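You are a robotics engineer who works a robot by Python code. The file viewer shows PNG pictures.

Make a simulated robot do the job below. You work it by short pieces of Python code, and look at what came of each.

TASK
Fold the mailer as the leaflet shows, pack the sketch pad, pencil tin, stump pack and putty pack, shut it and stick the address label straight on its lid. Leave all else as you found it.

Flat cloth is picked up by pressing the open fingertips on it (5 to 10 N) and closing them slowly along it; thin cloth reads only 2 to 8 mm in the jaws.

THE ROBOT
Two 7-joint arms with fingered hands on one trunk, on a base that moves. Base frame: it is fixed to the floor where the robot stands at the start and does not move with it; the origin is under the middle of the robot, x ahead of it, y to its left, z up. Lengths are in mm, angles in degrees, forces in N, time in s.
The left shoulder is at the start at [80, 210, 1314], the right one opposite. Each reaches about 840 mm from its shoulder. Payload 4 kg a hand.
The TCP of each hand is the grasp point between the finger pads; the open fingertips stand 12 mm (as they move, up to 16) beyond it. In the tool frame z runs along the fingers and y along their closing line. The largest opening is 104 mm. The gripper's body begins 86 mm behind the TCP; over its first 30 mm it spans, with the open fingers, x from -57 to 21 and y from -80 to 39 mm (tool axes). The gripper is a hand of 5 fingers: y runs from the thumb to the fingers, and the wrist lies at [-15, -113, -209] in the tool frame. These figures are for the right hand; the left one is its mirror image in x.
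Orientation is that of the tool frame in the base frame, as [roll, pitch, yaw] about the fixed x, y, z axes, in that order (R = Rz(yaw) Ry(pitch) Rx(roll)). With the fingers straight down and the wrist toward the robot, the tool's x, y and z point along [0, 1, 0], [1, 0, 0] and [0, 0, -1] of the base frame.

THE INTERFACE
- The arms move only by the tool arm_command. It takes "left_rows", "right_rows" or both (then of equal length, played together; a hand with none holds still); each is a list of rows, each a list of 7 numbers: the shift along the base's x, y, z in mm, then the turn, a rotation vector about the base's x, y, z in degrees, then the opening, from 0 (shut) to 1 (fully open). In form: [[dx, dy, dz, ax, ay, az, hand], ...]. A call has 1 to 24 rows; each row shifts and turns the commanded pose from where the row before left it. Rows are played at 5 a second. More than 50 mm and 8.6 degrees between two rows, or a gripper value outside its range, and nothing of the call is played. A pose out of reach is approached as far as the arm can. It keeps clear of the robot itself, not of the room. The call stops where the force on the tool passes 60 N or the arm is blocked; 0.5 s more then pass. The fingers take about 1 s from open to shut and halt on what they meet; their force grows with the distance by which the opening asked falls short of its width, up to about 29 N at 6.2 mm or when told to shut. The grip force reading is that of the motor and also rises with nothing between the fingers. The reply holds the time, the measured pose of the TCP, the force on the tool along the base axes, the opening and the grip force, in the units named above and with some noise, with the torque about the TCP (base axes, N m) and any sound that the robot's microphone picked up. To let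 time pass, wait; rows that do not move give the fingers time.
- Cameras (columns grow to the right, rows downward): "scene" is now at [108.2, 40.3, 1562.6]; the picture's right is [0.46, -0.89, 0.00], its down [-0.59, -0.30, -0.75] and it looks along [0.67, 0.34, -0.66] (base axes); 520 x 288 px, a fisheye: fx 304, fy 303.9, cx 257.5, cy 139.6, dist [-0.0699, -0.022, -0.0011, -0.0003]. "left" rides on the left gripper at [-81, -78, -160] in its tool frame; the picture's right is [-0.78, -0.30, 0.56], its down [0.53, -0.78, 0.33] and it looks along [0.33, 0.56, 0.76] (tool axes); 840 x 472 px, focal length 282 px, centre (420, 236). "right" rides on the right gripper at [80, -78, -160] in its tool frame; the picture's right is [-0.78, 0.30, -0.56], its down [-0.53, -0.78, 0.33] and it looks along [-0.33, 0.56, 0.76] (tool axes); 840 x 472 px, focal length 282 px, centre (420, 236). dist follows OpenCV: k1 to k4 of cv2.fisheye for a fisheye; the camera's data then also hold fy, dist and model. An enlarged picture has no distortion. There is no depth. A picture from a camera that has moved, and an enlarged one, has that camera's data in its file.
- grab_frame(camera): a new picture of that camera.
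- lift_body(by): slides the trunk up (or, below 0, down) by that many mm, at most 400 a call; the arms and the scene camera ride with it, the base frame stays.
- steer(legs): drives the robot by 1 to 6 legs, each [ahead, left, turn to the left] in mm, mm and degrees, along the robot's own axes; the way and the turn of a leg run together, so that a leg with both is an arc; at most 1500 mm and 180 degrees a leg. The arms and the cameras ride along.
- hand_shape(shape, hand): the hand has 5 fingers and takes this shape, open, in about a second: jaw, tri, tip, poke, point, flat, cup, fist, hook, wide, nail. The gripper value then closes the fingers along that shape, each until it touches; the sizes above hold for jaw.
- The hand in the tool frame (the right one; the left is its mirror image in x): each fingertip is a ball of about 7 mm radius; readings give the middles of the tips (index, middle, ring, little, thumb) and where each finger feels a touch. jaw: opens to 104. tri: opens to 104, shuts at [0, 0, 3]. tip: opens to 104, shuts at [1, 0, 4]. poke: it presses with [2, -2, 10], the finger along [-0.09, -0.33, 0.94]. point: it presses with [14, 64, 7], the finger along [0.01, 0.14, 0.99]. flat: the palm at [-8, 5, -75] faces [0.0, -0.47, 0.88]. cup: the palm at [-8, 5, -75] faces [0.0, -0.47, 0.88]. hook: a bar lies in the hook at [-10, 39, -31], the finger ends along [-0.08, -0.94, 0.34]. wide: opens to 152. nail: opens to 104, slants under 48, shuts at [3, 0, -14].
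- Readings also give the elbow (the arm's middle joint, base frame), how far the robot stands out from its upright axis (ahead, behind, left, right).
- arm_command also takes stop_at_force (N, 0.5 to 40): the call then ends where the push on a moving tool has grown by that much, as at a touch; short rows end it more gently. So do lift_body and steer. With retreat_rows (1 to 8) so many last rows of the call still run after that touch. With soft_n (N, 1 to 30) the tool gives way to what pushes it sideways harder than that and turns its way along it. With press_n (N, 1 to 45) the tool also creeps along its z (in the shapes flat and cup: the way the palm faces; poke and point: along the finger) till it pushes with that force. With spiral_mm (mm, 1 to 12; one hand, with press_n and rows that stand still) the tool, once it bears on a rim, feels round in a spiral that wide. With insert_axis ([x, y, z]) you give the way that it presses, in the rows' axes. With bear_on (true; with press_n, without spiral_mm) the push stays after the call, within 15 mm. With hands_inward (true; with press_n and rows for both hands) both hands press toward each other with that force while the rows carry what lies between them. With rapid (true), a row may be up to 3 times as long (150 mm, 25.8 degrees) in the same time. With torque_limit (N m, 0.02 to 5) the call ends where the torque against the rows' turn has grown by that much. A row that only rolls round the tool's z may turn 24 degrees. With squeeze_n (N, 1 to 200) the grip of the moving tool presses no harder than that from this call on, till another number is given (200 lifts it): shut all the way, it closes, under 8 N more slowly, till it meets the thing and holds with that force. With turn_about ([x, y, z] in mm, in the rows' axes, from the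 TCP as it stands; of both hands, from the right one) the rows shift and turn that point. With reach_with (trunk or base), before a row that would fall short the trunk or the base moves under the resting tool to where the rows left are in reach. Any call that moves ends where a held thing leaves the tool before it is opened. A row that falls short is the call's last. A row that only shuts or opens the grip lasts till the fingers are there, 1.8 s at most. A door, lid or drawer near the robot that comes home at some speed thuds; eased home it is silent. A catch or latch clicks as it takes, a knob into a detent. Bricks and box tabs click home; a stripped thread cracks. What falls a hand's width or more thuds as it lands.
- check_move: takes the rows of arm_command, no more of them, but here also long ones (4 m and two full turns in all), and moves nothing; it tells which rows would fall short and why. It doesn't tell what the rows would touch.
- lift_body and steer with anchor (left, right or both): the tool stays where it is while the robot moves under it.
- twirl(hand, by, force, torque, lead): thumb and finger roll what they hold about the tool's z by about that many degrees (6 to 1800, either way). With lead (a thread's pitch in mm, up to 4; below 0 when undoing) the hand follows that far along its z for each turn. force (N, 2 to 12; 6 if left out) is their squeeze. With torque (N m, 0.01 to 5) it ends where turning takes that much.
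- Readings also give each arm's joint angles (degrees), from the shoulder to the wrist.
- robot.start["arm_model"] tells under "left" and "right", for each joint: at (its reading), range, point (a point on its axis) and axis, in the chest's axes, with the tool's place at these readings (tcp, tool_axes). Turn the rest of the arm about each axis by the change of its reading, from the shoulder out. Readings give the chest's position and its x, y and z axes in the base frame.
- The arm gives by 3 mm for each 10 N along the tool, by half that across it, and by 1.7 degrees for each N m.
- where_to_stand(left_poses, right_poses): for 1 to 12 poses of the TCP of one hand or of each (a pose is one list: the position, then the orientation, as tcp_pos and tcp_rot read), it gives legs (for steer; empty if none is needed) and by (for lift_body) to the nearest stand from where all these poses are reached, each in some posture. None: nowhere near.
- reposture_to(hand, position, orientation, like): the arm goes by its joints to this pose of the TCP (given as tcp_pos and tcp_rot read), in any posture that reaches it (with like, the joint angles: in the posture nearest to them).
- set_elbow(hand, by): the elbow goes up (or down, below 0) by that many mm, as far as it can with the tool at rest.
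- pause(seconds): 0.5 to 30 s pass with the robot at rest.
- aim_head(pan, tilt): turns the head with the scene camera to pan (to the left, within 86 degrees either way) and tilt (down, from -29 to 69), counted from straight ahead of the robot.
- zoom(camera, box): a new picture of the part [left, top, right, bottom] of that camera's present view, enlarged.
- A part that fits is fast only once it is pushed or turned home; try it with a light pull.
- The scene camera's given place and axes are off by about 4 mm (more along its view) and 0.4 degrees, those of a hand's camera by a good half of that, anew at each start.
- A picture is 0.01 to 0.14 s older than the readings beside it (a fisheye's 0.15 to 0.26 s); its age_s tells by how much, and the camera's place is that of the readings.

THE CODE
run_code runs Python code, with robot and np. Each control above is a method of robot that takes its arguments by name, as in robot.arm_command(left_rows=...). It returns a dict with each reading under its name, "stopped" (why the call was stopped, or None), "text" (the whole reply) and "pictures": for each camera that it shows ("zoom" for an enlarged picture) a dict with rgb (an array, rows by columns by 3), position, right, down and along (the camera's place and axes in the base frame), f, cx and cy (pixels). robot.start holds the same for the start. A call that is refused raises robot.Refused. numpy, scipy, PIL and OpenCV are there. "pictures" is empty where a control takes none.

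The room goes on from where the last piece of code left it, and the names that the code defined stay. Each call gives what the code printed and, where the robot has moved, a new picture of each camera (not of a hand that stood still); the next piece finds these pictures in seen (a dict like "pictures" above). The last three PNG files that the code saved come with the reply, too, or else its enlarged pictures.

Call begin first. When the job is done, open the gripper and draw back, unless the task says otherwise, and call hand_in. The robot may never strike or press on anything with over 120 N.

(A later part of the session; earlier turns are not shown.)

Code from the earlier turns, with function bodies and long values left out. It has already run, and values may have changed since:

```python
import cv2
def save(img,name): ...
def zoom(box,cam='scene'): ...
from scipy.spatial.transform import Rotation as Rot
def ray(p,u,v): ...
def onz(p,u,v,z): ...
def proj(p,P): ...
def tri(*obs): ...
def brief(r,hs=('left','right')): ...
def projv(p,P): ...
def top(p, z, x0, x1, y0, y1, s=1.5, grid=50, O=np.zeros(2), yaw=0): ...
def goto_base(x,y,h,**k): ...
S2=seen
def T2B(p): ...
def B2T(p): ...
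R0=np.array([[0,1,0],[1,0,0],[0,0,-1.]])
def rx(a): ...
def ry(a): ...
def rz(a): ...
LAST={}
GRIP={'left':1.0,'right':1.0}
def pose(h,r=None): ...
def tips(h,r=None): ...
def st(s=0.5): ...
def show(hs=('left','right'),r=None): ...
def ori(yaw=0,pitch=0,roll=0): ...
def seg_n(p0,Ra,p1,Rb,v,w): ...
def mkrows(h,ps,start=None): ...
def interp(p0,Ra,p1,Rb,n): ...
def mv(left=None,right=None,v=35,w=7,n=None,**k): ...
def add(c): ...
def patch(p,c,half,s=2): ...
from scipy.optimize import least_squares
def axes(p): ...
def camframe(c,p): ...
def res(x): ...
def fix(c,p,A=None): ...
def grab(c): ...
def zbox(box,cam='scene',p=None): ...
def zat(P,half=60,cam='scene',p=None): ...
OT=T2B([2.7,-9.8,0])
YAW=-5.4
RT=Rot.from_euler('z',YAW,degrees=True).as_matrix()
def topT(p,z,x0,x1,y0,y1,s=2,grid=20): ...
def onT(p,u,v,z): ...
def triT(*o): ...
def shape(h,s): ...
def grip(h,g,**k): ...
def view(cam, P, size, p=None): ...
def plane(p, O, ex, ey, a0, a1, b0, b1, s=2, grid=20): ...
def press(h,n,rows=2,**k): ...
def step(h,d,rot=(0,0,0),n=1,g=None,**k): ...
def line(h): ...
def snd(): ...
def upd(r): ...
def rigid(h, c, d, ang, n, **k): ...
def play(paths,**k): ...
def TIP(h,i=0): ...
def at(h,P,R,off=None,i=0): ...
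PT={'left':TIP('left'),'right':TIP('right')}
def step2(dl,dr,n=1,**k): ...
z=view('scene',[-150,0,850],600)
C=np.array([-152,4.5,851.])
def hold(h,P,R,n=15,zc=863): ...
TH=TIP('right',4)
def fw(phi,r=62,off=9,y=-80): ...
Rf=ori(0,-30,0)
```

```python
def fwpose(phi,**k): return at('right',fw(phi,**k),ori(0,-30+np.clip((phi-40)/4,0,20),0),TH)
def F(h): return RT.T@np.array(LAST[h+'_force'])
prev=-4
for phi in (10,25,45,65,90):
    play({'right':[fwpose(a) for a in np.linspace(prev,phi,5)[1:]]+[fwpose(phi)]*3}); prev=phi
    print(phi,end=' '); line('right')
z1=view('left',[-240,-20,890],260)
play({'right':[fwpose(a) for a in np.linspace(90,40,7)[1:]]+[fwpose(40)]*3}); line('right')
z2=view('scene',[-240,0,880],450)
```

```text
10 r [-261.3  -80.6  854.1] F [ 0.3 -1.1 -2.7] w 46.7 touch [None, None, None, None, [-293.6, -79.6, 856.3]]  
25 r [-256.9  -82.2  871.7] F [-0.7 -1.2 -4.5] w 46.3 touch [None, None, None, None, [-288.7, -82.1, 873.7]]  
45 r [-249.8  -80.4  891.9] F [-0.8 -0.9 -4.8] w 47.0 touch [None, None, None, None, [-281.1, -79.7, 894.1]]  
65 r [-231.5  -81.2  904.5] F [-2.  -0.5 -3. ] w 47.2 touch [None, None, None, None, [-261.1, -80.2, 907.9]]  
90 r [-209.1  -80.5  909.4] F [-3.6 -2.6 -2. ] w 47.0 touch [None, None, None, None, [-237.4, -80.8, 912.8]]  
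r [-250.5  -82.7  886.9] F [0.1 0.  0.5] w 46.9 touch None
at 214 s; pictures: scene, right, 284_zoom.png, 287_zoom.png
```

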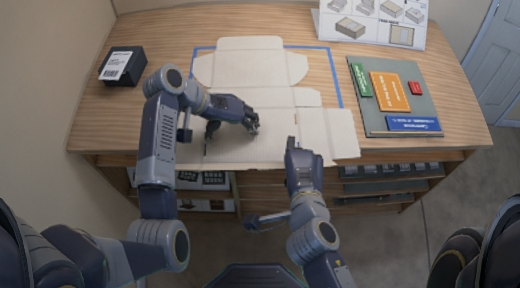

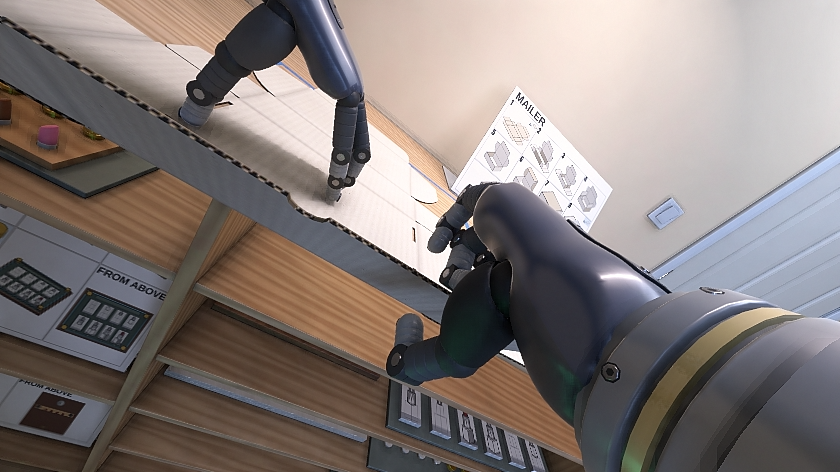

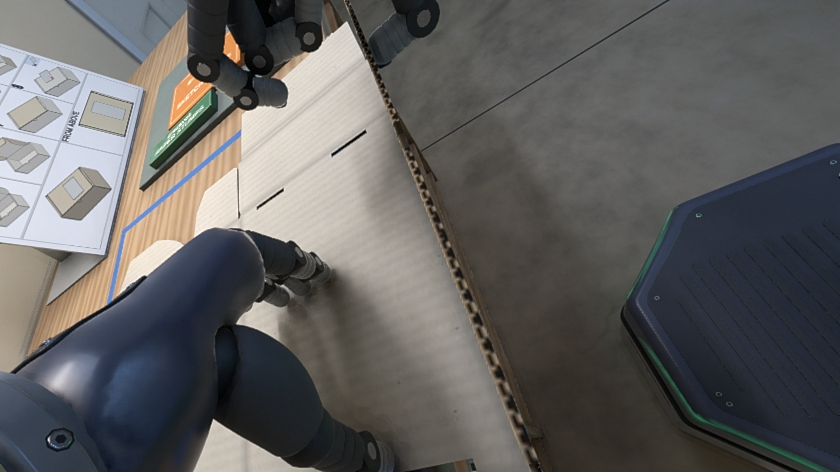

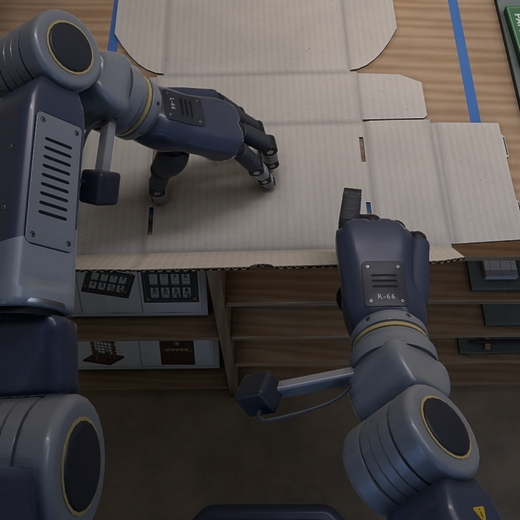

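```python
def H(axis,pt,ang):
    M=np.eye(4); Rr=Rot.from_rotvec(np.radians(ang)*np.array(axis,float)).as_matrix(); M[:3,:3]=Rr; M[:3,3]=np.array(pt,float)-Rr@np.array(pt,float); return M
BOX=dict(x=-152,y=4.5,yaw=0,z=851.,f=65,b=0,lid=0,tuck=0,efl=0,efr=0,ebl=0,ebr=0,sl=0,sr=0,pl=0,pr=0,il=0,ir=0,dl=0,dr=0)
def frames(B):
    M={}; W=H([0,0,1],[0,0,0],B['yaw']); W[:3,3]=[B['x'],B['y'],B['z']]; M['floor']=W
    M['f']=W@H([0,1,0],[-80,0,0],B['f']); M['b']=W@H([0,-1,0],[80,0,0],B['b'])
    M['lid']=M['b']@H([0,-1,0],[151,0,0],B['lid']); M['tuck']=M['lid']@H([0,-1,0],[303,0,0],B['tuck'])
    for s,n in ((1,'l'),(-1,'r')):
        M['ef'+n]=M['f']@H([s,0,0],[0,s*118,0],B['ef'+n]); M['eb'+n]=M['b']@H([s,0,0],[0,s*118,0],B['eb'+n])
        M['s'+n]=W@H([s,0,0],[0,s*121,0],B['s'+n]); M['p'+n]=M['s'+n]@H([s,0,0],[0,s*194,0],B['p'+n]); M['i'+n]=M['p'+n]@H([s,0,0],[0,s*200.5,0],B['i'+n])
        M['d'+n]=M['lid']@H([s,0,0],[0,s*109,0],B['d'+n])
    return M
POLY={'floor':[(-80,-121),(80,-121),(80,121),(-80,121)],'f':[(-80,-118),(-152.5,-118),(-152.5,-11),(-142,0),(-152.5,11),(-152.5,118),(-80,118)],'b':[(80,-118),(151,-118),(151,118),(80,118)],
'lid':[(151,-110),(303,-110),(303,110),(151,110)],'tuck':[(303,-105),(355,-105),(367,-100),(372,-88),(372,88),(367,100),(355,105),(303,105)]}
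for s,n in ((1,'l'),(-1,'r')):
    m=lambda L:[(x,s*y) for x,y in L]
    POLY['ef'+n]=m([(-83,118),(-83,192),(-136,192),(-148,168),(-151,118)]);POLY['eb'+n]=m([(82,118),(82,192),(133,192),(145,168),(149,118)])
    POLY['s'+n]=m([(-80,121),(-80,194),(79,194),(79,121)]);POLY['i'+n]=m([(-77,200.5),(-73,271),(-57,271),(-55,275),(-29,275),(-27,271),(26,271),(28,275),(54,275),(56,271),(72,271),(76,200.5)])
    POLY['d'+n]=m([(153,110),(157,126),(169,141),(190,157),(219,173),(276,173),(298,110)])
def mp(k,x,y,z=0,B=None): return (frames(B or BOX)[k]@np.array([x,y,z,1.]))[:3]
def over(p,B=None,keys=None,s=1.0,gam=0.8):
    B=B or BOX; M=frames(B); im=(255*(p['rgb']/255.)**gam).astype(np.uint8); im=np.ascontiguousarray(cv2.resize(im,None,fx=s,fy=s,interpolation=cv2.INTER_CUBIC))
    for k,L in POLY.items():
        if keys and k not in keys: continue
        P=np.array([(M[k]@np.array([x,y,0,1.]))[:3] for x,y in L+L[:1]])
        P=np.concatenate([np.linspace(a,b,8) for a,b in zip(P[:-1],P[1:])])
        u,v=projv(p,OT+P@RT.T); ok=np.isfinite(u)
        q=np.stack([(u+0.5)*s-0.5,(v+0.5)*s-0.5],1)[ok]
        if len(q)>1: cv2.polylines(im,[np.round(np.clip(q,-5000,5000)*8).astype(np.int32)],False,(255,40,40),1,cv2.LINE_AA,3)
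    return im
def fit(obs,free,B=None):
    # obs: (picture,u,v,panel,x,y)
    B=B or BOX
    def rs(x):
        b=dict(B); b.update(zip(free,x))
        return np.concatenate([proj(p,T2B(mp(k,X,Y,0,b)))-np.array([u,v]) for p,u,v,k,X,Y in obs])
    s=least_squares(rs,[float(B[k]) for k in free]); B.update(zip(free,map(float,s.x)))
    print({k:round(B[k],1) for k in free},'res',s.fun)
fit([(z2,464,260,'efr',-136,-192)],['f'])
zr=grab('right'); save(over(zr),'t.png'); save(over(z2,s=1.5),'t2.png')
```

```text
{'f': 56.9} res [-1.9 -0. ]
at 216 s; pictures: t.png, t2.png
```

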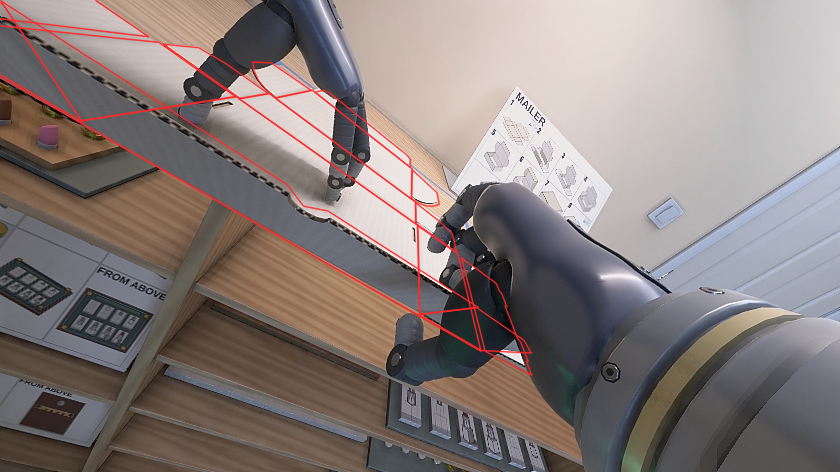

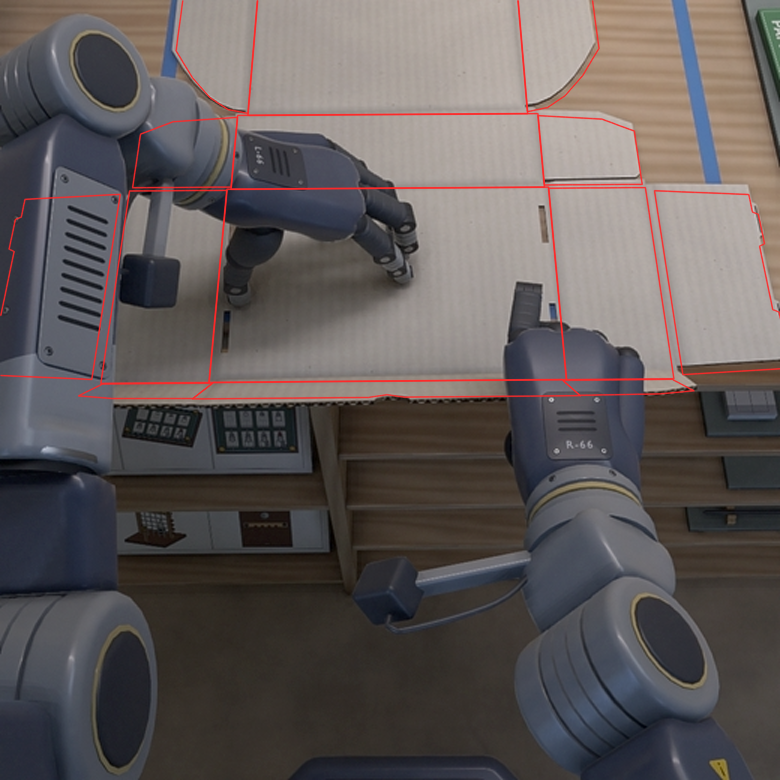

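```python
fit([(z2,748/1.5,184/1.5,'ir',72,-271),(z2,247/1.5,112/1.5,'lid',152,110),(z2,527/1.5,106/1.5,'lid',152,-110),(z2,464,260,'efr',-136,-192),(zr,290,197,'f',-152.5,11),(zr,326,220,'f',-152.5,-11)],['x','y','yaw','f'])
step('left',[0,0,15]); GRIP['left']=1.0
hold('left',[-138,45],ori(-85,0,0),n=20)
def push(k,x,y,ang,off=9):
    b=dict(BOX); b.update(ang); return mp(k,x,y,-off,b)
def fwpose(phi): return at('right',push('f',-142,-75,{'f':phi}),ori(0,-30+np.clip((phi-40)/4,0,20),0),TH)
prev=40
for phi in (95,115,130):
    play({'right':[fwpose(a) for a in np.linspace(prev,phi,7)[1:]]+[fwpose(phi)]*3}); prev=phi
    print(phi,end=' '); line('right')
z1=grab('right')
play({'right':[fwpose(a) for a in np.linspace(130,70,7)[1:]]+[fwpose(70)]*3}); line('right')
BOX['f']=90
z2=view('scene',[-200,0,880],450); zr=grab('right'); save(over(zr),'t.png'); save(over(z2,s=1.5),'t2.png')
```

```text
{'x': -147.4, 'y': 2.7, 'yaw': 0.7, 'f': 51.1} res [-0.3  0.8  0.3 -1.1 -0.4  0.1  0.2 -0.8 -2.1 -0.9  2.4  1.2]
l [-137.6   41.3  862. ] F [-2.1  1.8 13.8] w 96.1 touch [None, [-123.2, -18.8, 852.3], None, None, [-144.0, 100.9, 852.1]]  
95 r [-196.3  -73.   908. ] F [-3.9 -0.5  0.1] w 46.6 touch [None, None, None, None, [-222.8, -75.5, 907.8]]  
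115 r [-176.5  -73.3  904.4] F [-4.   0.7  0.8] w 46.8 touch [None, None, None, None, [-203.8, -74.3, 905.3]]  
130 r [-160.   -74.4  896.8] F [-4.8 -2.   1.3] w 46.9 touch [None, None, None, None, [-186.3, -76.9, 898.3]]  
r [-220.8  -74.9  905. ] F [-1.2  0.5 -0.2] w 46.3 touch None
at 235 s; pictures: scene, right, left, t.png, t2.png
```

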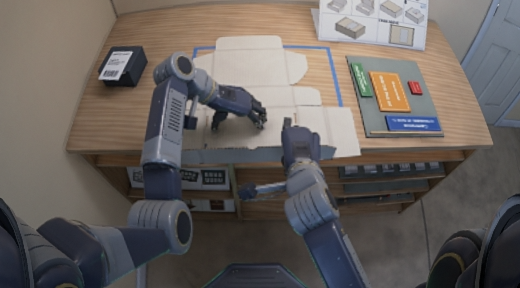

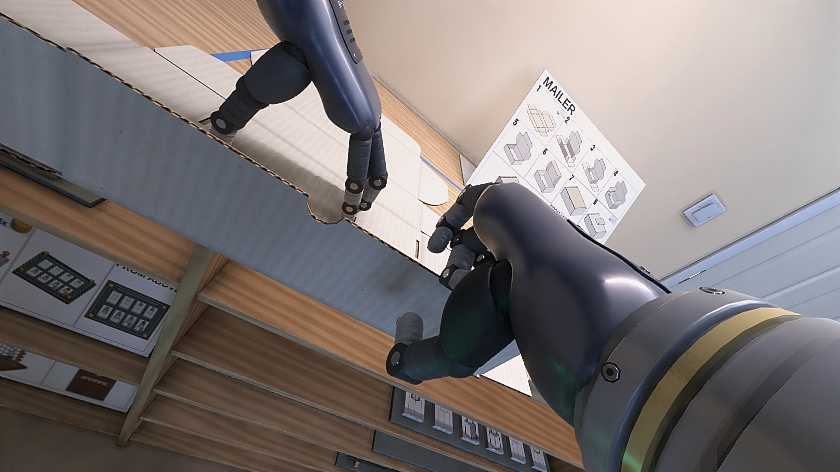

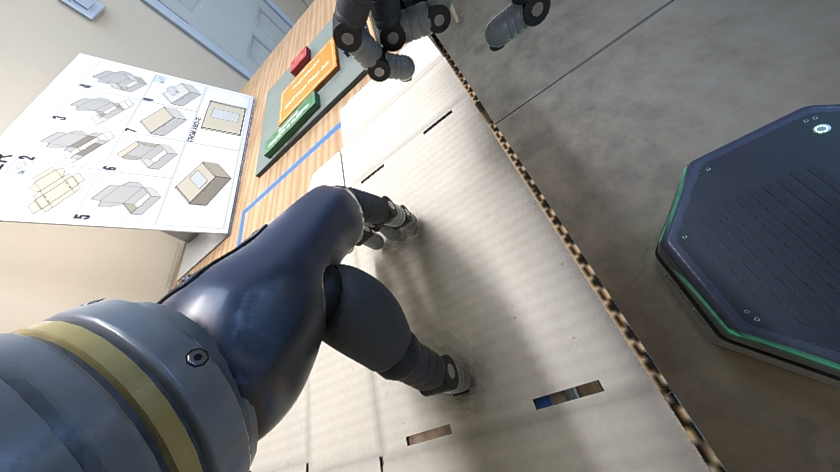

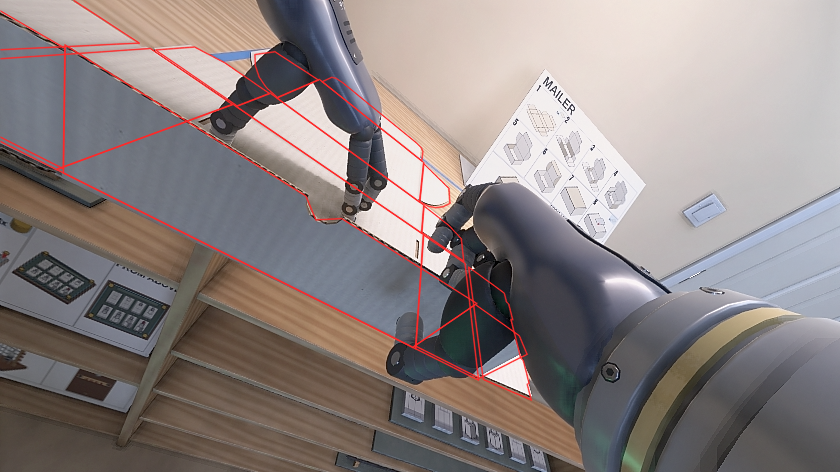

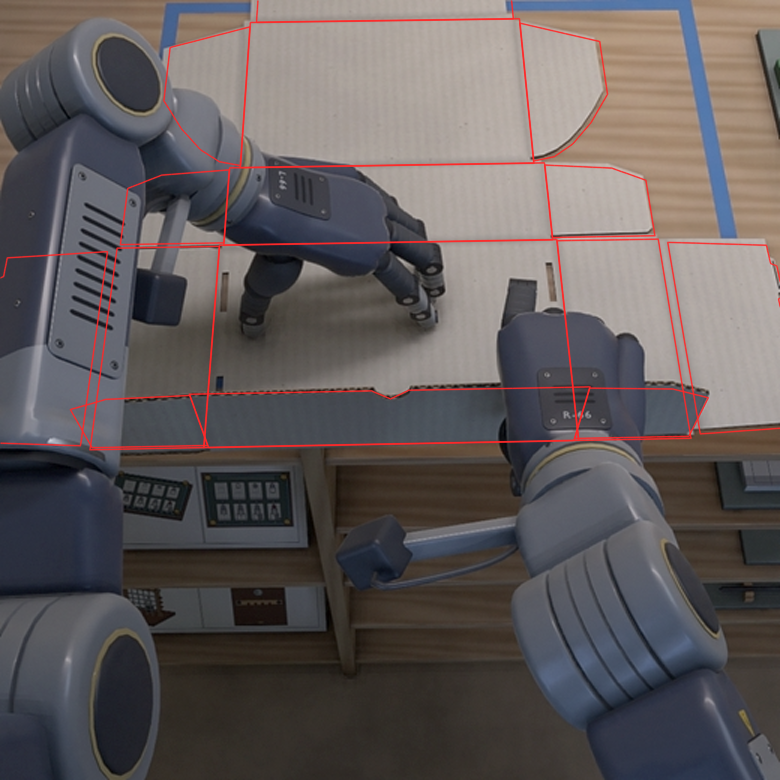

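```python
import matplotlib
from matplotlib.path import Path as MPath
def hand_spheres(h,p,R,el=None):
    S=[(-15,-113,-209,54,'wrist'),(-15,-75,-158,44,'j7'),(-15,-55,-130,35,'cuff'),(84,-83,-167,24,'cam'),(45,-82,-165,12,'boom')]
    for x in (8,-15,-40): S+=[(x,-30,-110,20,'palm'),(x,0,-92,17,'palm'),(x,26,-80,13,'mcp')]
    m=-1 if h=='left' else 1
    out=[(p+R@np.array([m*x,y,z]),r,n) for x,y,z,r,n in S]
    if el is not None:
        w=out[0][0]; out+=[(w+(el-w)*t,52,'fore') for t in np.linspace(0.15,1,7)]
    return out
def poly_dist(q,L):
    P=np.array(L,float); a=P; b=np.roll(P,-1,0); ab=b-a
    t=np.clip(((q[:2]-a)*ab).sum(1)/(ab*ab).sum(1),0,1); d=np.linalg.norm(a+t[:,None]*ab-q[:2],axis=1).min()
    x,y=q[:2]; ins=(((a[:,1]>y)!=(b[:,1]>y))&(x<(b[:,0]-a[:,0])*(y-a[:,1])/np.where(ab[:,1]==0,1e-9,ab[:,1])+a[:,0])).sum()%2
    return np.hypot(0 if ins else d,q[2])
OBST={'table':([-194,-850,0],[430,560,849]),'disp':([15,330,849],[150,470,925]),'leaflet':([205,-620,849],[360,-213,1130]),'goods':([-165,-600,849],[140,-292,880]),'wallL':([-2000,560,0],[500,900,3000]),'wallB':([430,-2000,0],[900,900,3000])}
def clear(S,B=None,n=3,M=None,skip=()):
    M=M or frames(B or BOX); res=[]
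    for k,L in POLY.items():
        if k in skip: continue
        I=np.linalg.inv(M[k])
        res.append(min((poly_dist((I@np.append(c,1))[:3],L)-r-1.5,nm,k) for c,r,nm in S))
    for k,(a,b) in OBST.items():
        res.append(min((np.linalg.norm(np.maximum(0,np.maximum(np.array(a)-c,c-np.array(b))))-r,nm,k) for c,r,nm in S))
    res.sort(); return [(round(float(d)),a,b) for d,a,b in res[:n]]
def hh(S1,S2): 
    d=min((np.linalg.norm(a[0]-b[0])-a[1]-b[1],a[2],b[2]) for a in S1 for b in S2); return (round(float(d[0])),d[1],d[2])
def cur(h): return hand_spheres(h,*pose(h),B2T(LAST[h+'_elbow']))
def bpose(p,R): return [*map(float,T2B(p)),*map(float,Rot.from_matrix(RT@R).as_euler('xyz',degrees=True))]
def chk(h,ps):
    r=robot.check_move(**{h+'_rows':mkrows(h,ps)}); print(h,r['text'][:600])
def tilted(th):
    M=frames(BOX); A=M['floor']@H([0,1,0],[80,0,0],th)@np.linalg.inv(M['floor'])
    return {k:(A@v if k in ('floor','f','efl','efr','sl','sr','il','ir','pl','pr') else v) for k,v in M.items()}
for yaw in (90,100):
  for pit in (-10,-20):
    pr=at('right',mp('b',125,-70,8),ori(yaw,pit,0),PT['right'])
    print(yaw,pit,hand_spheres('right',*pr)[0][0],[clear(hand_spheres('right',*pr),M=tilted(t),n=2) for t in (0,60,75)])
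pr=at('right',mp('b',125,-70,8),ori(95,-15,0),PT['right'])
pl=[at('left',(tilted(t)['floor']@np.array([-62,0,-10,1]))[:3],ori(-35,-70+t*0.5,0),PT['left']) for t in (0,35,75)]
print(robot.where_to_stand(left_poses=[bpose(*q) for q in pl],right_poses=[bpose(*pr)])['text'])
```

```text
Traceback (most recent call last):
  File "code34", line 2, in <module>
    import matplotlib
ModuleNotFoundError: No module named 'matplotlib'
at 235 s; pictures: none, as the robot has not moved
```

```python
def hand_spheres(h,p,R,el=None):
    S=[(-15,-113,-209,54,'wrist'),(-15,-75,-158,44,'j7'),(-15,-55,-130,35,'cuff'),(84,-83,-167,24,'cam'),(45,-82,-165,12,'boom')]
    for x in (8,-15,-40): S+=[(x,-30,-110,20,'palm'),(x,0,-92,17,'palm'),(x,26,-80,13,'mcp')]
    m=-1 if h=='left' else 1
    out=[(p+R@np.array([m*x,y,z]),r,n) for x,y,z,r,n in S]
    if el is not None:
        w=out[0][0]; out+=[(w+(el-w)*t,52,'fore') for t in np.linspace(0.15,1,7)]
    return out
def poly_dist(q,L):
    P=np.array(L,float); a=P; b=np.roll(P,-1,0); ab=b-a
    t=np.clip(((q[:2]-a)*ab).sum(1)/(ab*ab).sum(1),0,1); d=np.linalg.norm(a+t[:,None]*ab-q[:2],axis=1).min()
    x,y=q[:2]; ins=(((a[:,1]>y)!=(b[:,1]>y))&(x<(b[:,0]-a[:,0])*(y-a[:,1])/np.where(ab[:,1]==0,1e-9,ab[:,1])+a[:,0])).sum()%2
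    return np.hypot(0 if ins else d,q[2])
OBST={'table':([-194,-850,0],[430,560,849]),'disp':([15,330,849],[150,470,925]),'leaflet':([205,-620,849],[360,-213,1130]),'goods':([-165,-600,849],[140,-292,880]),'wallL':([-2000,560,0],[500,900,3000]),'wallB':([430,-2000,0],[900,900,3000])}
def clear(S,B=None,n=3,M=None,skip=()):
    M=M or frames(B or BOX); res=[]
    for k,L in POLY.items():
        if k in skip: continue
        I=np.linalg.inv(M[k])
        res.append(min((poly_dist((I@np.append(c,1))[:3],L)-r-1.5,nm,k) for c,r,nm in S))
    for k,(a,b) in OBST.items():
        res.append(min((np.linalg.norm(np.maximum(0,np.maximum(np.array(a)-c,c-np.array(b))))-r,nm,k) for c,r,nm in S))
    res.sort(); return [(round(float(d)),a,b) for d,a,b in res[:n]]
def hh(S1,S2): 
    d=min((np.linalg.norm(a[0]-b[0])-a[1]-b[1],a[2],b[2]) for a in S1 for b in S2); return (round(float(d[0])),d[1],d[2])
def cur(h): return hand_spheres(h,*pose(h),B2T(LAST[h+'_elbow']))
def bpose(p,R): return [*map(float,T2B(p)),*map(float,Rot.from_matrix(RT@R).as_euler('xyz',degrees=True))]
def chk(h,ps):
    r=robot.check_move(**{h+'_rows':mkrows(h,ps)}); print(h,r['text'][:600])
def tilted(th):
    M=frames(BOX); A=M['floor']@H([0,1,0],[80,0,0],th)@np.linalg.inv(M['floor'])
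    return {k:(A@v if k in ('floor','f','efl','efr','sl','sr','il','ir','pl','pr') else v) for k,v in M.items()}
for yaw in (90,100):
  for pit in (-10,-20):
    pr=at('right',mp('b',125,-70,8),ori(yaw,pit,0),PT['right'])
    print(yaw,pit,hand_spheres('right',*pr)[0][0],[clear(hand_spheres('right',*pr),M=tilted(t),n=2) for t in (0,60,75)])
pr=at('right',mp('b',125,-70,8),ori(95,-15,0),PT['right'])
pl=[at('left',(tilted(t)['floor']@np.array([-62,0,-10,1]))[:3],ori(-35,-70+t*0.5,0),PT['left']) for t in (0,35,75)]
print(robot.where_to_stand(left_poses=[bpose(*q) for q in pl],right_poses=[bpose(*pr)])['text'])
# where the obstacles really are
p=fix('scene',S2['scene'])
print('table corners',[onT(p,*uv,849) for uv in [(119,63),(70,202),(433,62),(492,205)]])
print('disp',[onT(p,*uv,849) for uv in [(138,146),(149,121)]],'mat',[onT(p,*uv,852) for uv in [(347,119),(365,203),(443,197),(418,120)]])
```

```text
90 -10 [   7.  -273.9 1034.2] [[(66, 'mcp', 'dr'), (66, 'mcp', 'ebr')], [(24, 'cam', 'ir'), (26, 'cam', 'efr')], [(-14, 'cam', 'ir'), (22, 'cam', 'sr')]]
90 -20 [   7.  -301.2  995.4] [[(48, 'j7', 'goods'), (55, 'palm', 'ebr')], [(8, 'cam', 'ir'), (48, 'j7', 'goods')], [(-22, 'cam', 'ir'), (43, 'cam', 'sr')]]
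100 -10 [  42.7 -265.8 1034.2] [[(66, 'mcp', 'b'), (66, 'mcp', 'dr')], [(45, 'cam', 'efr'), (51, 'cam', 'ir')], [(16, 'cam', 'ir'), (36, 'cam', 'efr')]]
100 -20 [  47.4 -292.6  995.4] [[(52, 'j7', 'goods'), (55, 'palm', 'dr')], [(38, 'cam', 'ir'), (52, 'j7', 'goods')], [(11, 'cam', 'ir'), (52, 'j7', 'goods')]]
legs: [[150.0, -150.0, 0.0]]
by: -100.0
table corners [array([452.7, 568.5, 849. ]), array([-185.9,  540.7,  849. ]), array([ 515. , -821.4,  849. ]), array([-218.4, -799.1,  849. ])]
disp [array([ 24.9, 349.1, 849. ]), array([125. , 336.1, 849. ])] mat [array([ 135.2, -294. ,  852. ]), array([-158.8, -295.8,  852. ]), array([-161.6, -565.2,  852. ]), array([ 141.4, -568.8,  852. ])]
at 237 s; pictures: scene
```

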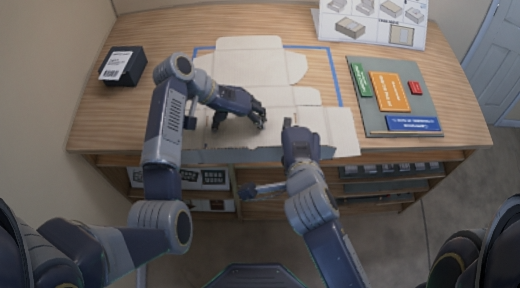

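```python
AM=robot.start['arm_model']
def fk(h,q):
    m=AM[h]; Rr=np.eye(3); t=np.zeros(3); pts=[];axs=[]
    for i in range(7):
        a=np.array(m['axis'][i]); a=a/np.linalg.norm(a); p=np.array(m['point'][i]); th=np.radians(q[i]-m['at'][i])
        pts.append(Rr@p+t); axs.append(Rr@a)
        K=np.array([[0,-a[2],a[1]],[a[2],0,-a[0]],[-a[1],a[0],0]]); Q=np.eye(3)+np.sin(th)*K+(1-np.cos(th))*K@K
        t=t+Rr@(p-Q@p); Rr=Rr@Q
    return Rr@np.array(m['tcp'])+t,Rr@np.array(m['tool_axes']).T,np.array(pts),np.array(axs)
def chest():
    A=np.array(LAST['chest axes']); c=B2T(LAST['chest position']); x=RT.T@A[:,0] if abs(A[0,1]-(-A[1,0]))<0.02 else None
    return c,LAST['robot x, y, heading'][2]-YAW
def ik(h,p,R,q0=None,ch=None,it=60):
    c,hd=ch or chest(); Q=rz(hd); pc=Q.T@(np.array(p)-c); Rc=Q.T@R
    q=np.array(q0 if q0 is not None else LAST[h+'_joint angles'],float); rg=np.array(AM[h]['range']); lo,hi=rg[:,0]+2,rg[:,1]-2; lo[3]=8
    for _ in range(it):
        x,Rr,pts,axs=fk(h,q); e=np.concatenate([pc-x,200*Rot.from_matrix(Rc@Rr.T).as_rotvec()])
        if np.linalg.norm(e)<0.5: break
        J=np.concatenate([np.cross(axs,x-pts),200*axs],1).T
        e2=e*min(1,60/np.linalg.norm(e)); free=np.ones(7)
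        for _ in range(3):
            Jf=J*free; dq=np.degrees(Jf.T@np.linalg.solve(Jf@Jf.T+400*np.eye(6),e2))
            bad=((q+dq<lo)|(q+dq>hi))&(free>0)
            if not bad.any(): break
            free[bad]=0
        q=np.clip(q+dq,lo,hi)
    return q,float(np.linalg.norm(e)),c+Q@pts[3]
for h in ('left','right'):
    q,e,el=ik(h,*pose(h)); print(q,LAST[h+'_joint angles'],e,el,B2T(LAST[h+'_elbow']))
print(chest())
ch=(np.array([-520,-110,1250.]),0)
for yaw,pit,rol in [(100,-15,0),(90,-15,20),(80,-15,30),(70,-15,40),(90,-10,30)]:
    R=rz(yaw)@ry(pit)@rx(rol)@R0
    pr=at('right',mp('b',125,-70,8),R,PT['right']); q,e,el=ik('right',*pr,ch=ch)
    print(yaw,pit,rol,q,round(e),el,[clear(hand_spheres('right',*pr,el),M=tilted(t),n=2) for t in (0,75)])
q=None
for t in (0,25,50,75):
    pl=at('left',(tilted(t)['floor']@np.array([-62,0,-10,1]))[:3],ori(-60,-70+t*0.5,0),PT['left']); q,e,el=ik('left',*pl,q0=q,ch=ch)
    print(t,q,round(e),el,clear(hand_spheres('left',*pl,el),M=tilted(t),n=3))
```

```text
[-18.5  32.6  20.9  64.2  27.5 -90.6 -83.4] [-18.8, 32.3, 20.9, 64.9, 27.5, -90.6, -83.1] 0.07322052543791577 [-429.6  154.4 1022. ] [-432.6  156.3 1021.6]
[  8.7 -18.8 -34.7 111.2 -40.8 -42.1  35.8] [8.6, -19.4, -34.5, 111.6, -41.1, -41.8, 35.8] 0.059351297189705055 [-680.1 -205.9 1005.3] [-680.9 -201.5 1003.3]
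(array([-645. ,   -0.7, 1284.1]), -0.1999999999999993)
100 -15 0 [ -5.8  42.5   2.7  43.6  49.8 -92.3 -96.7] 0 [-254.8 -300.9 1015.6] [[(61, 'mcp', 'dr'), (61, 'mcp', 'ebr')], [(-20, 'fore', 'ir'), (45, 'fore', 'efr')]]
90 -15 20 [ -3.5  51.9  -3.   23.6  55.2 -93.3 -86.5] 0 [-218.2 -308.4 1049.6] [[(39, 'mcp', 'dr'), (40, 'mcp', 'lid')], [(-12, 'fore', 'ir'), (39, 'mcp', 'dr')]]
80 -15 30 [ -2.1  50.2  -2.7  22.8  58.5 -93.2 -77.7] 0 [-224.  -314.1 1043.1] [[(24, 'palm', 'dr'), (28, 'palm', 'table')], [(-12, 'fore', 'ir'), (24, 'palm', 'dr')]]
70 -15 40 [ -0.6  47.2  -1.5  23.2  62.3 -93.  -69.8] 0 [-234.9 -319.3 1032. ] [[(10, 'palm', 'dr'), (11, 'j7', 'goods')], [(-5, 'fore', 'ir'), (10, 'palm', 'dr')]]
90 -10 30 [ -3.7  53.3  -7.8  23.8  55.7 -95.7 -77.5] 20 [-213.5 -308.9 1055. ] [[(29, 'mcp', 'dr'), (29, 'mcp', 'lid')], [(-7, 'fore', 'ir'), (29, 'mcp', 'dr')]]
0 [ -12.4   -3.9   51.6   45.5   97.5 -110.7 -134.3] 0 [-477.    90.8  951.9] [(0, 'mcp', 'table'), (3, 'mcp', 'floor'), (3, 'mcp', 'f')]
25 [ -18.5  -21.1   41.6   80.   110.4  -89.9 -115.3] 0 [-561.5  125.3  975.8] [(-12, 'mcp', 'floor'), (-7, 'mcp', 'f'), (-2, 'palm', 'sl')]
50 [-23.8 -20.3  49.4 100.2  97.6 -84.2 -92.3] 0 [-554.   132.1  973.4] [(-15, 'palm', 'sl'), (-15, 'palm', 'floor'), (-14, 'palm', 'f')]
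75 [ -34.7    3.7   70.2  107.7   68.7 -102.5  -74.2] 0 [-441.8   76.4  950.5] [(7, 'palm', 'f'), (7, 'palm', 'floor'), (7, 'palm', 'efl')]
at 237 s; pictures: none, as the robot has not moved
```

```python
def margin(h,q):
    rg=np.array(AM[h]['range']); m=np.minimum(q-rg[:,0],rg[:,1]-q); return round(float(m.min()))
def lift_pose(t,yaw,y0=30): return at('left',(tilted(t)['floor']@np.array([-62,y0,-10,1]))[:3],ori(yaw,-82+t*0.55,0),PT['left'])
for ch in [(np.array([-520,-200,1284.]),15),(np.array([-500,-250,1284.]),25),(np.array([-540,-220,1230.]),25),(np.array([-520,-200,1330.]),20)]:
    print(ch)
    for yaw,pit,rol in [(100,-15,0),(90,-12,15)]:
        pr=at('right',mp('b',125,-60,8),ori(yaw,pit,rol),PT['right']); q,e,el=ik('right',*pr,ch=ch,q0=[0,20,0,80,30,-80,-60])
        print('  R',yaw,pit,rol,q,round(e),margin('right',q),el,[clear(hand_spheres('right',*pr,el),M=tilted(t),n=2) for t in (0,72)])
    for yaw in (-10,-30):
        q=[-20,-10,40,90,20,-60,-20]
        for t in (0,35,72):
            pl=lift_pose(t,yaw); q,e,el=ik('left',*pl,q0=q,ch=ch)
            print('  L',yaw,t,q,round(e),margin('left',q),el,clear(hand_spheres('left',*pl,el),M=tilted(t),n=1))
```

```text
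(array([-520., -200., 1284.]), 15)
  R 100 -15 0 [  0.4  33.4   0.   51.3  52.2 -83.2 -91.3] 0 32 [-245.9 -346.1 1022.8] [[(61, 'mcp', 'b'), (61, 'mcp', 'lid')], [(-2, 'fore', 'ir'), (44, 'cam', 'efr')]]
  R 90 -12 15 [ -0.2  36.9   1.5  45.4  50.1 -86.3 -77.7] 0 29 [-231.2 -340.  1032.5] [[(48, 'mcp', 'lid'), (48, 'mcp', 'dr')], [(-4, 'fore', 'ir'), (26, 'cam', 'efr')]]
  L -10 0 [-104.2   -7.9   85.6   12.5   -1.8  106.9    9.4] 4 3 [-518.8   64.8  987.5] [(51, 'mcp', 'f')]
  L -10 35 [-28.  -34.4  19.5  80.4 -13.4  55.5  20.9] 0 32 [-680.1   57.2 1047.3] [(55, 'mcp', 'f')]
  L -10 72 [-53.2 -43.1  33.5 112.  -18.6   5.5  40.8] 0 23 [-675.6  147.9 1076.6] [(61, 'mcp', 'floor')]
  L -30 0 [-100.3  -12.4   96.7   19.6  150.6 -104.1 -156.3] 21 7 [-523.2   82.5  990.9] [(30, 'mcp', 'floor')]
  L -30 35 [ -19.9  -18.7   40.1   71.8  122.5  -79.6 -125.1] 0 35 [-609.4   18.8 1004.9] [(28, 'mcp', 'floor')]
  L -30 72 [-34.7 -18.1  51.8 100.5  92.5 -61.2 -85. ] 0 46 [-602.2   42.9 1002.9] [(34, 'mcp', 'floor')]
(array([-500., -250., 1284.]), 25)
  R 100 -15 0 [  3.7  24.9   2.6  63.5  50.7 -82.  -85.7] 0 33 [-239.2 -367.9 1003.7] [[(61, 'mcp', 'b'), (61, 'mcp', 'lid')], [(4, 'fore', 'ir'), (44, 'cam', 'efr')]]
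  R 90 -12 15 [  3.1  28.    4.3  58.8  49.  -85.8 -71.8] 0 29 [-226.  -360.8 1009.9] [[(48, 'mcp', 'lid'), (48, 'mcp', 'dr')], [(2, 'fore', 'ir'), (26, 'cam', 'efr')]]
  L -10 0 [  21.9   10.    31.3    9.8   99.7 -109.9 -160.6] 9 5 [-485.6   -8.7  986. ] [(51, 'mcp', 'f')]
  L -10 35 [ -19.5  -23.9   27.2   76.2  138.   -63.5 -136.8] 0 26 [-653.6  -49.6 1017.2] [(55, 'mcp', 'f')]
  L -10 72 [-53.2 -32.4  44.1 106.4 102.8 -24.  -84.5] 0 34 [-676.1   41.9 1038.7] [(61, 'mcp', 'floor')]
  L -30 0 [  15.8    8.4   32.2   27.9   92.4 -108.6 -142. ] 40 6 [-489.8  -17.7  985.2] [(30, 'mcp', 'floor')]
  L -30 35 [   0.9   -2.6   34.6   64.3   99.8  -95.6 -117.3] 0 19 [-539.4  -50.7  985.4] [(28, 'mcp', 'floor')]
  L -30 72 [ -4.4   0.6  31.2  92.1  78.6 -82.5 -85.8] 0 33 [-526.5  -41.9  984.2] [(34, 'mcp', 'floor')]
(array([-540., -220., 1230.]), 25)
  R 100 -15 0 [  8.2  32.    4.4  63.9  49.5 -91.4 -83.7] 0 24 [-244.3 -335.6  965.2] [[(47, 'fore', 'goods'), (61, 'mcp', 'b')], [(-14, 'fore', 'ir'), (44, 'cam', 'efr')]]
  R 90 -12 15 [  7.6  35.    6.   58.9  47.6 -94.8 -70. ] 0 20 [-231.7 -329.6  973.1] [[(48, 'mcp', 'lid'), (48, 'mcp', 'dr')], [(-21, 'fore', 'ir'), (26, 'cam', 'efr')]]
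  L -10 0 [  10.    -1.8    2.7   36.4  139.6  -93.7 -155. ] 0 17 [-580.7  -15.   931.1] [(51, 'mcp', 'f')]
  L -10 35 [   4.8  -23.     7.2   89.8  122.8  -56.8 -125.8] 0 41 [-673.5  -66.9  961.8] [(55, 'mcp', 'f')]
  L -10 72 [-16.1 -14.1  18.2 113.9  64.8 -41.3 -60.3] 0 33 [-646.5  -17.6  943.9] [(61, 'mcp', 'floor')]
  L -30 0 [   2.4   15.4   47.5   20.4   88.8 -111.8 -144.3] 0 3 [-491.    20.4  937.7] [(30, 'mcp', 'floor')]
  L -30 35 [ -38.3  -11.4   51.2   78.6  115.4  -74.8 -112.2] 0 40 [-630.6    4.   938.7] [(28, 'mcp', 'floor')]
  L -30 72 [-45.8   9.2  68.9  99.5  68.5 -82.6 -75.5] 0 32 [-525.7  -29.3  933.1] [(34, 'mcp', 'floor')]
(array([-520., -200., 1330.]), 20)
  R 100 -15 0 [  5.5  30.3   2.   47.1  51.9 -80.  -98.1] 0 35 [-244.6 -337.1 1061.1] [[(61, 'mcp', 'b'), (61, 'mcp', 'lid')], [(5, 'fore', 'ir'), (44, 'cam', 'efr')]]
  R 90 -12 15 [  5.   34.    3.5  41.1  49.4 -82.8 -84.3] 0 32 [-228.3 -331.1 1070.4] [[(48, 'mcp', 'lid'), (48, 'mcp', 'dr')], [(8, 'fore', 'ir'), (26, 'cam', 'efr')]]
  L -10 0 [-90.4 -16.   37.2  29.3  27.3  89.6   1. ] 48 17 [-562.   111.7 1046.5] [(51, 'mcp', 'f')]
  L -10 35 [-74.7 -34.4  23.5  66.6  29.7  63.4  -4.4] 0 32 [-631.   169.1 1093.2] [(55, 'mcp', 'f')]
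  L -10 72 [-71.2 -41.3  35.7 101.1  38.5  12.1 -13. ] 0 25 [-658.6  179.8 1115.9] [(61, 'mcp', 'floor')]
  L -30 0 [  43.9    3.2  -12.    26.8  108.9  -99.3 -149.8] 58 16 [-522.5   22.9 1029.7] [(30, 'mcp', 'floor')]
  L -30 35 [  50.4   -5.5  -11.6   57.    97.5  -94.5 -128.1] 0 21 [-537.6  -20.7 1033.5] [(28, 'mcp', 'floor')]
  L -30 72 [ 44.3  -7.3 -17.6  89.9  78.6 -75.5 -94.6] 0 39 [-547.9  -25.4 1035.1] [(34, 'mcp', 'floor')]
at 237 s; pictures: none, as the robot has not moved
```

```python
def flap_pose(phi,lid=0,tilt=0,x=245,y=-152,yaw=0,B=None):
    b=dict(B or BOX); b.update(b=phi,lid=lid); M=frames(b)['dr']
    if tilt: M=H([0,-1,0],[-194,0,849],tilt)@M
    Rl=np.array([[1,0,0],[0,0,1],[0,-1,0.]])   # tool x radial, y outer normal, z inward(+y)
    return (M@np.array([x,y,0,1.]))[:3],M[:3,:3]@rz(yaw)@Rl
for ch in [(np.array([-560,-60,1284.]),0),(np.array([-520,-100,1284.]),10),(np.array([-520,-60,1330.]),10)]:
  print(ch)
  for yw in (0,-25):
    q=LAST['right_joint angles']; q=[-16,20,10,70,116,-65,-44]
    for phi,tl in [(0,17),(50,0),(90,0),(130,0)]:
        pr=flap_pose(phi,tilt=tl,yaw=yw); q,e,el=ik('right',*pr,q0=q,ch=ch); b=dict(BOX); b['b']=phi
        print('  R',yw,phi,pr[0],q,round(e),margin('right',q),el,clear(hand_spheres('right',*pr,el),B=b,n=2))
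  for P,yaw in (([-212,40,863],-70),([-147,45,863],-75),([-147,220,863],-60)):
    q,e,el=ik('left',np.array(P,float),ori(yaw),ch=ch); print('  L',q,round(e),margin('left',q),el)
```

```text
(array([-560.,  -60., 1284.]), 0)
  R 0 0 [  86.  -146.4  936.7] [  9.2  54.6   0.3  21.5  55.5 -79.9  59.1] 0 20 [-251.8 -308.  1094.1] [(37, 'cam', 'leaflet'), (38, 'mcp', 'table')]
  R 0 50 [  40.4 -147.1  977.4] [  9.   30.9   4.2  59.5  64.  -74.8  40.9] 0 40 [-346.  -291.  1016.6] [(50, 'mcp', 'dr'), (68, 'palm', 'goods')]
  R 0 90 [ -65.6 -148.3 1016. ] [  8.    7.1   9.2  82.4  89.  -70.7  -0.5] 0 44 [-463.6 -270.2  983.9] [(50, 'mcp', 'dr'), (68, 'wrist', 'goods')]
  R 0 130 [-171.7 -149.6  977.4] [  8.5  -3.   11.4  71.1 115.  -90.2 -57.3] 0 25 [-515.6 -261.9  985.4] [(14, 'wrist', 'table'), (21, 'j7', 'goods')]
  R -25 0 [  86.  -146.4  936.7] [  5.1  32.    5.   53.6  57.8 -66.1  80.8] 0 49 [-339.8 -282.  1019.3] [(30, 'mcp', 'table'), (44, 'mcp', 'ebr')]
  R -25 50 [  40.4 -147.1  977.4] [  2.5  18.8  10.1  63.5  82.8 -58.5  40.8] 0 56 [-403.5 -270.8  993.8] [(27, 'palm', 'ebr'), (38, 'wrist', 'goods')]
  R -25 90 [ -65.6 -148.3 1016. ] [ -1.2   7.5  15.2  65.4 115.5 -73.  -10.4] 0 42 [-461.6 -265.3  984.1] [(-18, 'wrist', 'goods'), (11, 'wrist', 'table')]
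  R -25 130 [-171.7 -149.6  977.4] [   1.2   12.3   16.7   42.   121.1 -110.3  -55.2] 0 5 [-436.2 -266.2  986.9] [(-54, 'wrist', 'table'), (-32, 'j7', 'goods')]
  L [-26.3  -5.   25.2 107.1  36.3 -87.6 -65.2] 0 27 [-524.8  161.   987. ]
  L [-20.4  10.8  25.6  93.   31.9 -94.8 -75. ] 0 20 [-448.4  127.5  986.3]
  L [   2.7   16.    35.4   88.6   28.5 -104.8  -90. ] 0 10 [-413.7  140.7  991.7]
(array([-520., -100., 1284.]), 10)
  R 0 0 [  86.  -146.4  936.7] [ 12.9  34.1   9.3  55.7  49.4 -88.6  69.3] 0 26 [-254.3 -298.7 1024.7] [(37, 'cam', 'leaflet'), (38, 'mcp', 'table')]
  R 0 50 [  40.4 -147.1  977.4] [ 10.6  15.9  12.3  79.9  61.7 -77.1  45.6] 0 38 [-342.7 -290.6  990.2] [(50, 'mcp', 'dr'), (68, 'palm', 'goods')]
  R 0 90 [ -65.6 -148.3 1016. ] [  9.5  -8.4  14.   96.5  92.7 -67.1  -1.8] 0 48 [-469.3 -289.8  990. ] [(50, 'mcp', 'dr'), (68, 'wrist', 'goods')]
  R 0 130 [-171.7 -149.6  977.4] [ 12.8 -17.7  11.9  81.8 120.1 -88.4 -62.4] 0 27 [-515.8 -284.6 1004.1] [(14, 'wrist', 'table'), (21, 'j7', 'goods')]
  R -25 0 [  86.  -146.4  936.7] [  3.5  16.9  16.4  74.5  53.9 -69.   85.5] 0 46 [-338.1 -280.7  991.6] [(30, 'mcp', 'table'), (44, 'mcp', 'ebr')]
  R -25 50 [  40.4 -147.1  977.4] [  0.5   3.6  18.   80.6  83.9 -55.5  43.4] 0 59 [-407.1 -288.   983.4] [(27, 'palm', 'ebr'), (38, 'wrist', 'goods')]
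  R -25 90 [ -65.6 -148.3 1016. ] [  0.2  -7.9  16.1  79.2 123.2 -68.2 -14.5] 0 41 [-466.3 -298.9  989.4] [(-18, 'wrist', 'goods'), (11, 'wrist', 'table')]
  R -25 130 [-171.7 -149.6  977.4] [   1.7   -3.3   16.7   57.3  129.3 -106.3  -58.1] 0 9 [-442.8 -293.7  985.6] [(-54, 'wrist', 'table'), (-32, 'j7', 'goods')]
  L [-27.2  -5.   23.2 107.2  37.7 -91.6 -70.9] 0 23 [-523.6  125.1  987.1]
  L [-22.9  10.6  23.   93.   33.1 -97.7 -78.8] 0 17 [-444.7  103.6  986.1]
  L [   1.    18.4   31.6   85.5   28.  -106.9  -93.7] 0 8 [-400.   124.2  994.4]
(array([-520.,  -60., 1330.]), 10)
  R 0 0 [  86.  -146.4  936.7] [ 18.2  36.1  10.6  43.9  48.2 -87.   58.4] 0 28 [-246.6 -273.3 1076.1] [(37, 'cam', 'leaflet'), (38, 'mcp', 'table')]
  R 0 50 [  40.4 -147.1  977.4] [ 15.5  17.   14.9  69.9  63.1 -79.6  34.3] 0 35 [-336.5 -255.6 1037.6] [(50, 'mcp', 'dr'), (68, 'palm', 'goods')]
  R 0 90 [ -65.6 -148.3 1016. ] [ 14.4  -5.5  18.   85.2  94.  -76.5 -10.2] 0 39 [-452.9 -244.3 1033.2] [(50, 'mcp', 'dr'), (68, 'wrist', 'goods')]
  R 0 130 [-171.7 -149.6  977.4] [  16.6  -10.9   19.1   67.4  114.4 -100.8  -65. ] 0 14 [-480.2 -238.9 1039. ] [(14, 'wrist', 'table'), (21, 'j7', 'goods')]
  R -25 0 [  86.  -146.4  936.7] [  8.8  18.2  19.   64.4  56.4 -70.4  73.6] 0 45 [-330.3 -246.  1039.3] [(30, 'mcp', 'table'), (44, 'mcp', 'ebr')]
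  R -25 50 [  40.4 -147.1  977.4] [  5.5   6.3  22.2  69.2  86.5 -63.5  32.6] 0 52 [-392.  -245.4 1029.9] [(27, 'palm', 'ebr'), (38, 'wrist', 'goods')]
  R -25 90 [ -65.6 -148.3 1016. ] [  4.1  -3.1  22.9  66.  118.8 -81.  -17.1] 0 34 [-441.2 -249.9 1031.4] [(-18, 'wrist', 'goods'), (11, 'wrist', 'table')]
  R -25 130 [-171.7 -149.6  977.4] [ -97.1  -13.5   95.5   38.5  147.8 -111.   -70.8] 0 4 [-404.8 -325.2 1037.8] [(-54, 'wrist', 'table'), (-32, 'j7', 'goods')]
  L [-33.3  -7.4  19.1 100.2  36.5 -78.2 -68.1] 0 37 [-534.1  176.1 1035.2]
  L [-28.7   8.   21.   86.6  33.3 -85.7 -77.4] 0 29 [-459.4  145.3 1030.7]
  L [ -5.8  11.8  31.1  83.4  31.  -96.  -91.9] 0 19 [-433.4  152.5 1033.3]
at 237 s; pictures: none, as the robot has not moved
```

```python
mv(right=([-225,-80,990],None),left=([-138,45,960],None))
mv(right=([-230,-260,1010],ori(20,0,0)),left=([-170,170,1000],ori(-20,0,0)))
shape('right','jaw'); grip('right',0.5)
upd(goto_base(*T2B([-560,-70,0])[:2],YAW+5)); upd(robot.lift_body(by=25)); upd(robot.aim_head(pan=3,tilt=60)); st(); show(); print(chest())
def tilt_pose(p,R,a):
    M=H([0,-1,0],[-194,0,849],a); return (M@np.append(p,1))[:3],M[:3,:3]@R
PL=(mp('f',-127,90),ori(BOX['yaw']))
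chk('left',[PL,tilt_pose(*PL,17)])
chk('right',[flap_pose(0,tilt=17),flap_pose(50),flap_pose(90),flap_pose(130)])
z=view('scene',[-100,0,880],560); save(over(z,s=1.5),'t.png')
```

```text
OFF left [ -2.8   4.1 -11.5] 1.9 ["left joints allow a turn about the tool's z of: [120.0, -240.0]", "right joints allow a turn about the tool's z of: [60.0, -300.0]"]
t=250.8 stop=None {}
  left p [-100.7  145.7 1025.6] ypr [-14.9   0.3  -0.1] F [ 0.3 -0.1  0.6] w 99.6 gf 0.1 el [-407.2  113.8 1024.6]
  right p [-123.5 -286.8 1038.9] ypr [25.2  0.  -0.1] F [-0.6 -0.2  0.1] w 52.0 gf 0.0 el [-403.7 -294.3 1016.2]
(array([-555.8,  -65. , 1308.7]), 4.800000000000001)
left every row is in reach
left fingertips at the last pose, as now bent (base frame): [[696.0, 989.0, 901.0], [697.0, 1006.0, 900.0], [697.0, 1022.0, 904.0], [691.0, 1038.0, 922.0], [582.0, 1004.0, 867.0]]
right every row is in reach
right fingertips at the last pose, as now bent (base frame): [[707.0, 754.0, 1004.0], [718.0, 753.0, 992.0], [728.0, 749.0, 979.0], [738.0, 736.0, 969.0], [659.0, 758.0, 956.0]]
at 251 s; pictures: scene, right, left, t.png
```

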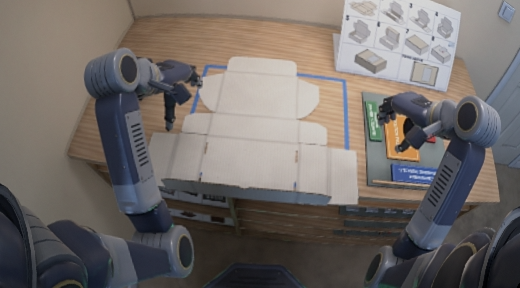

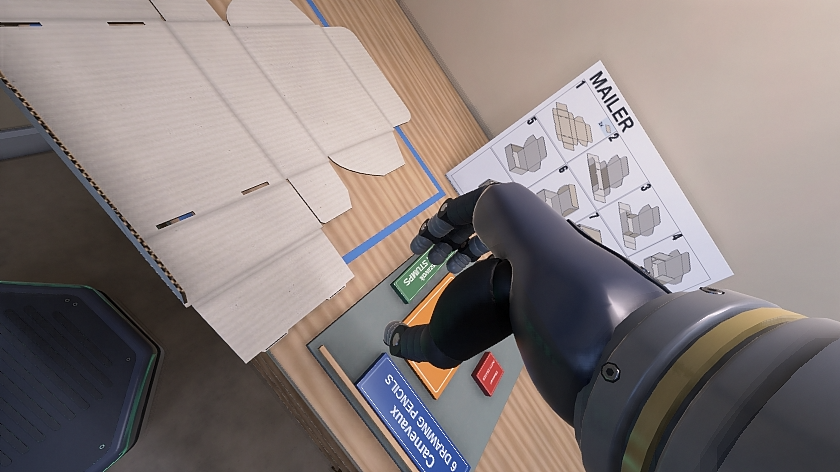

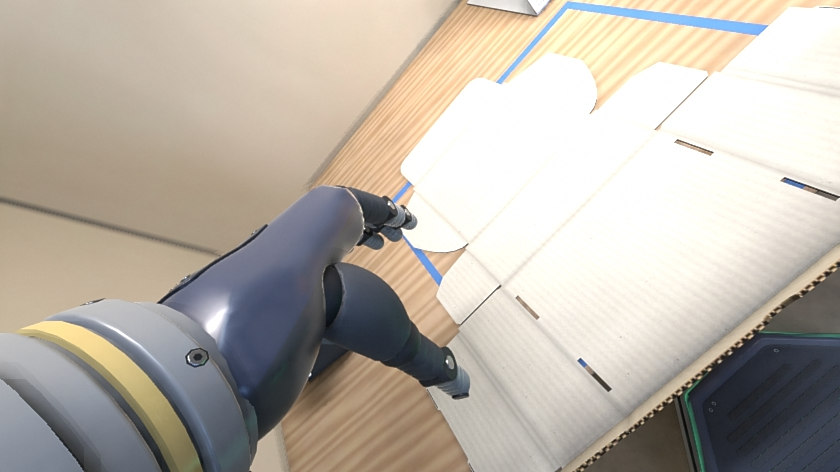

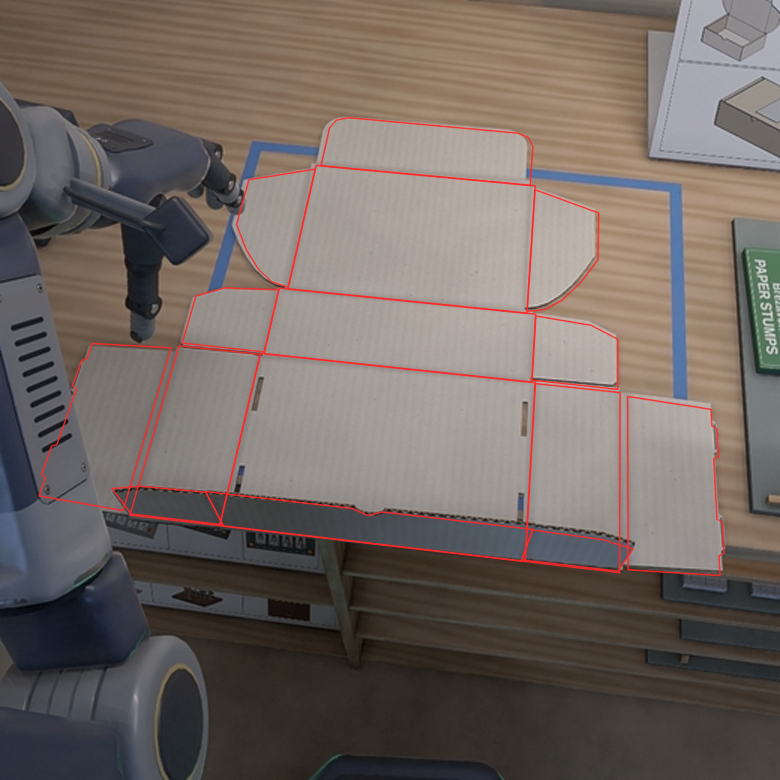

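```python
mv(left=(PL[0]+[0,0,70],PL[1],0.35))
mv(left=PL,v=15)
grip('left',0.0,squeeze_n=10); line('left')
p0,R0l=pose('left')
play({'left':[tilt_pose(p0,R0l,a) for a in np.linspace(0,10,6)[1:]]}); line('left')
z=view('right',[60,-120,880],400)
```

```text
l [-227.1   90.   899.2] F [0.8 0.2 0.3] w 0.6 touch [[-227.3, 84.0, 895.9], [-227.9, 100.9, 894.7], [-228.6, 116.9, 898.2], [-229.4, 132.4, 910.4], [-230.3, 89.1, 896.2]]  
l [-235.9   90.8  892.9] F [-0.2 -0.5  2.5] w 0.1 touch [[-235.3, 84.2, 890.0], [-235.9, 101.9, 888.8], [-237.9, 118.3, 891.5], None, [-238.5, 91.1, 889.3]]
at 257 s; pictures: scene, left, 324_zoom.png
```

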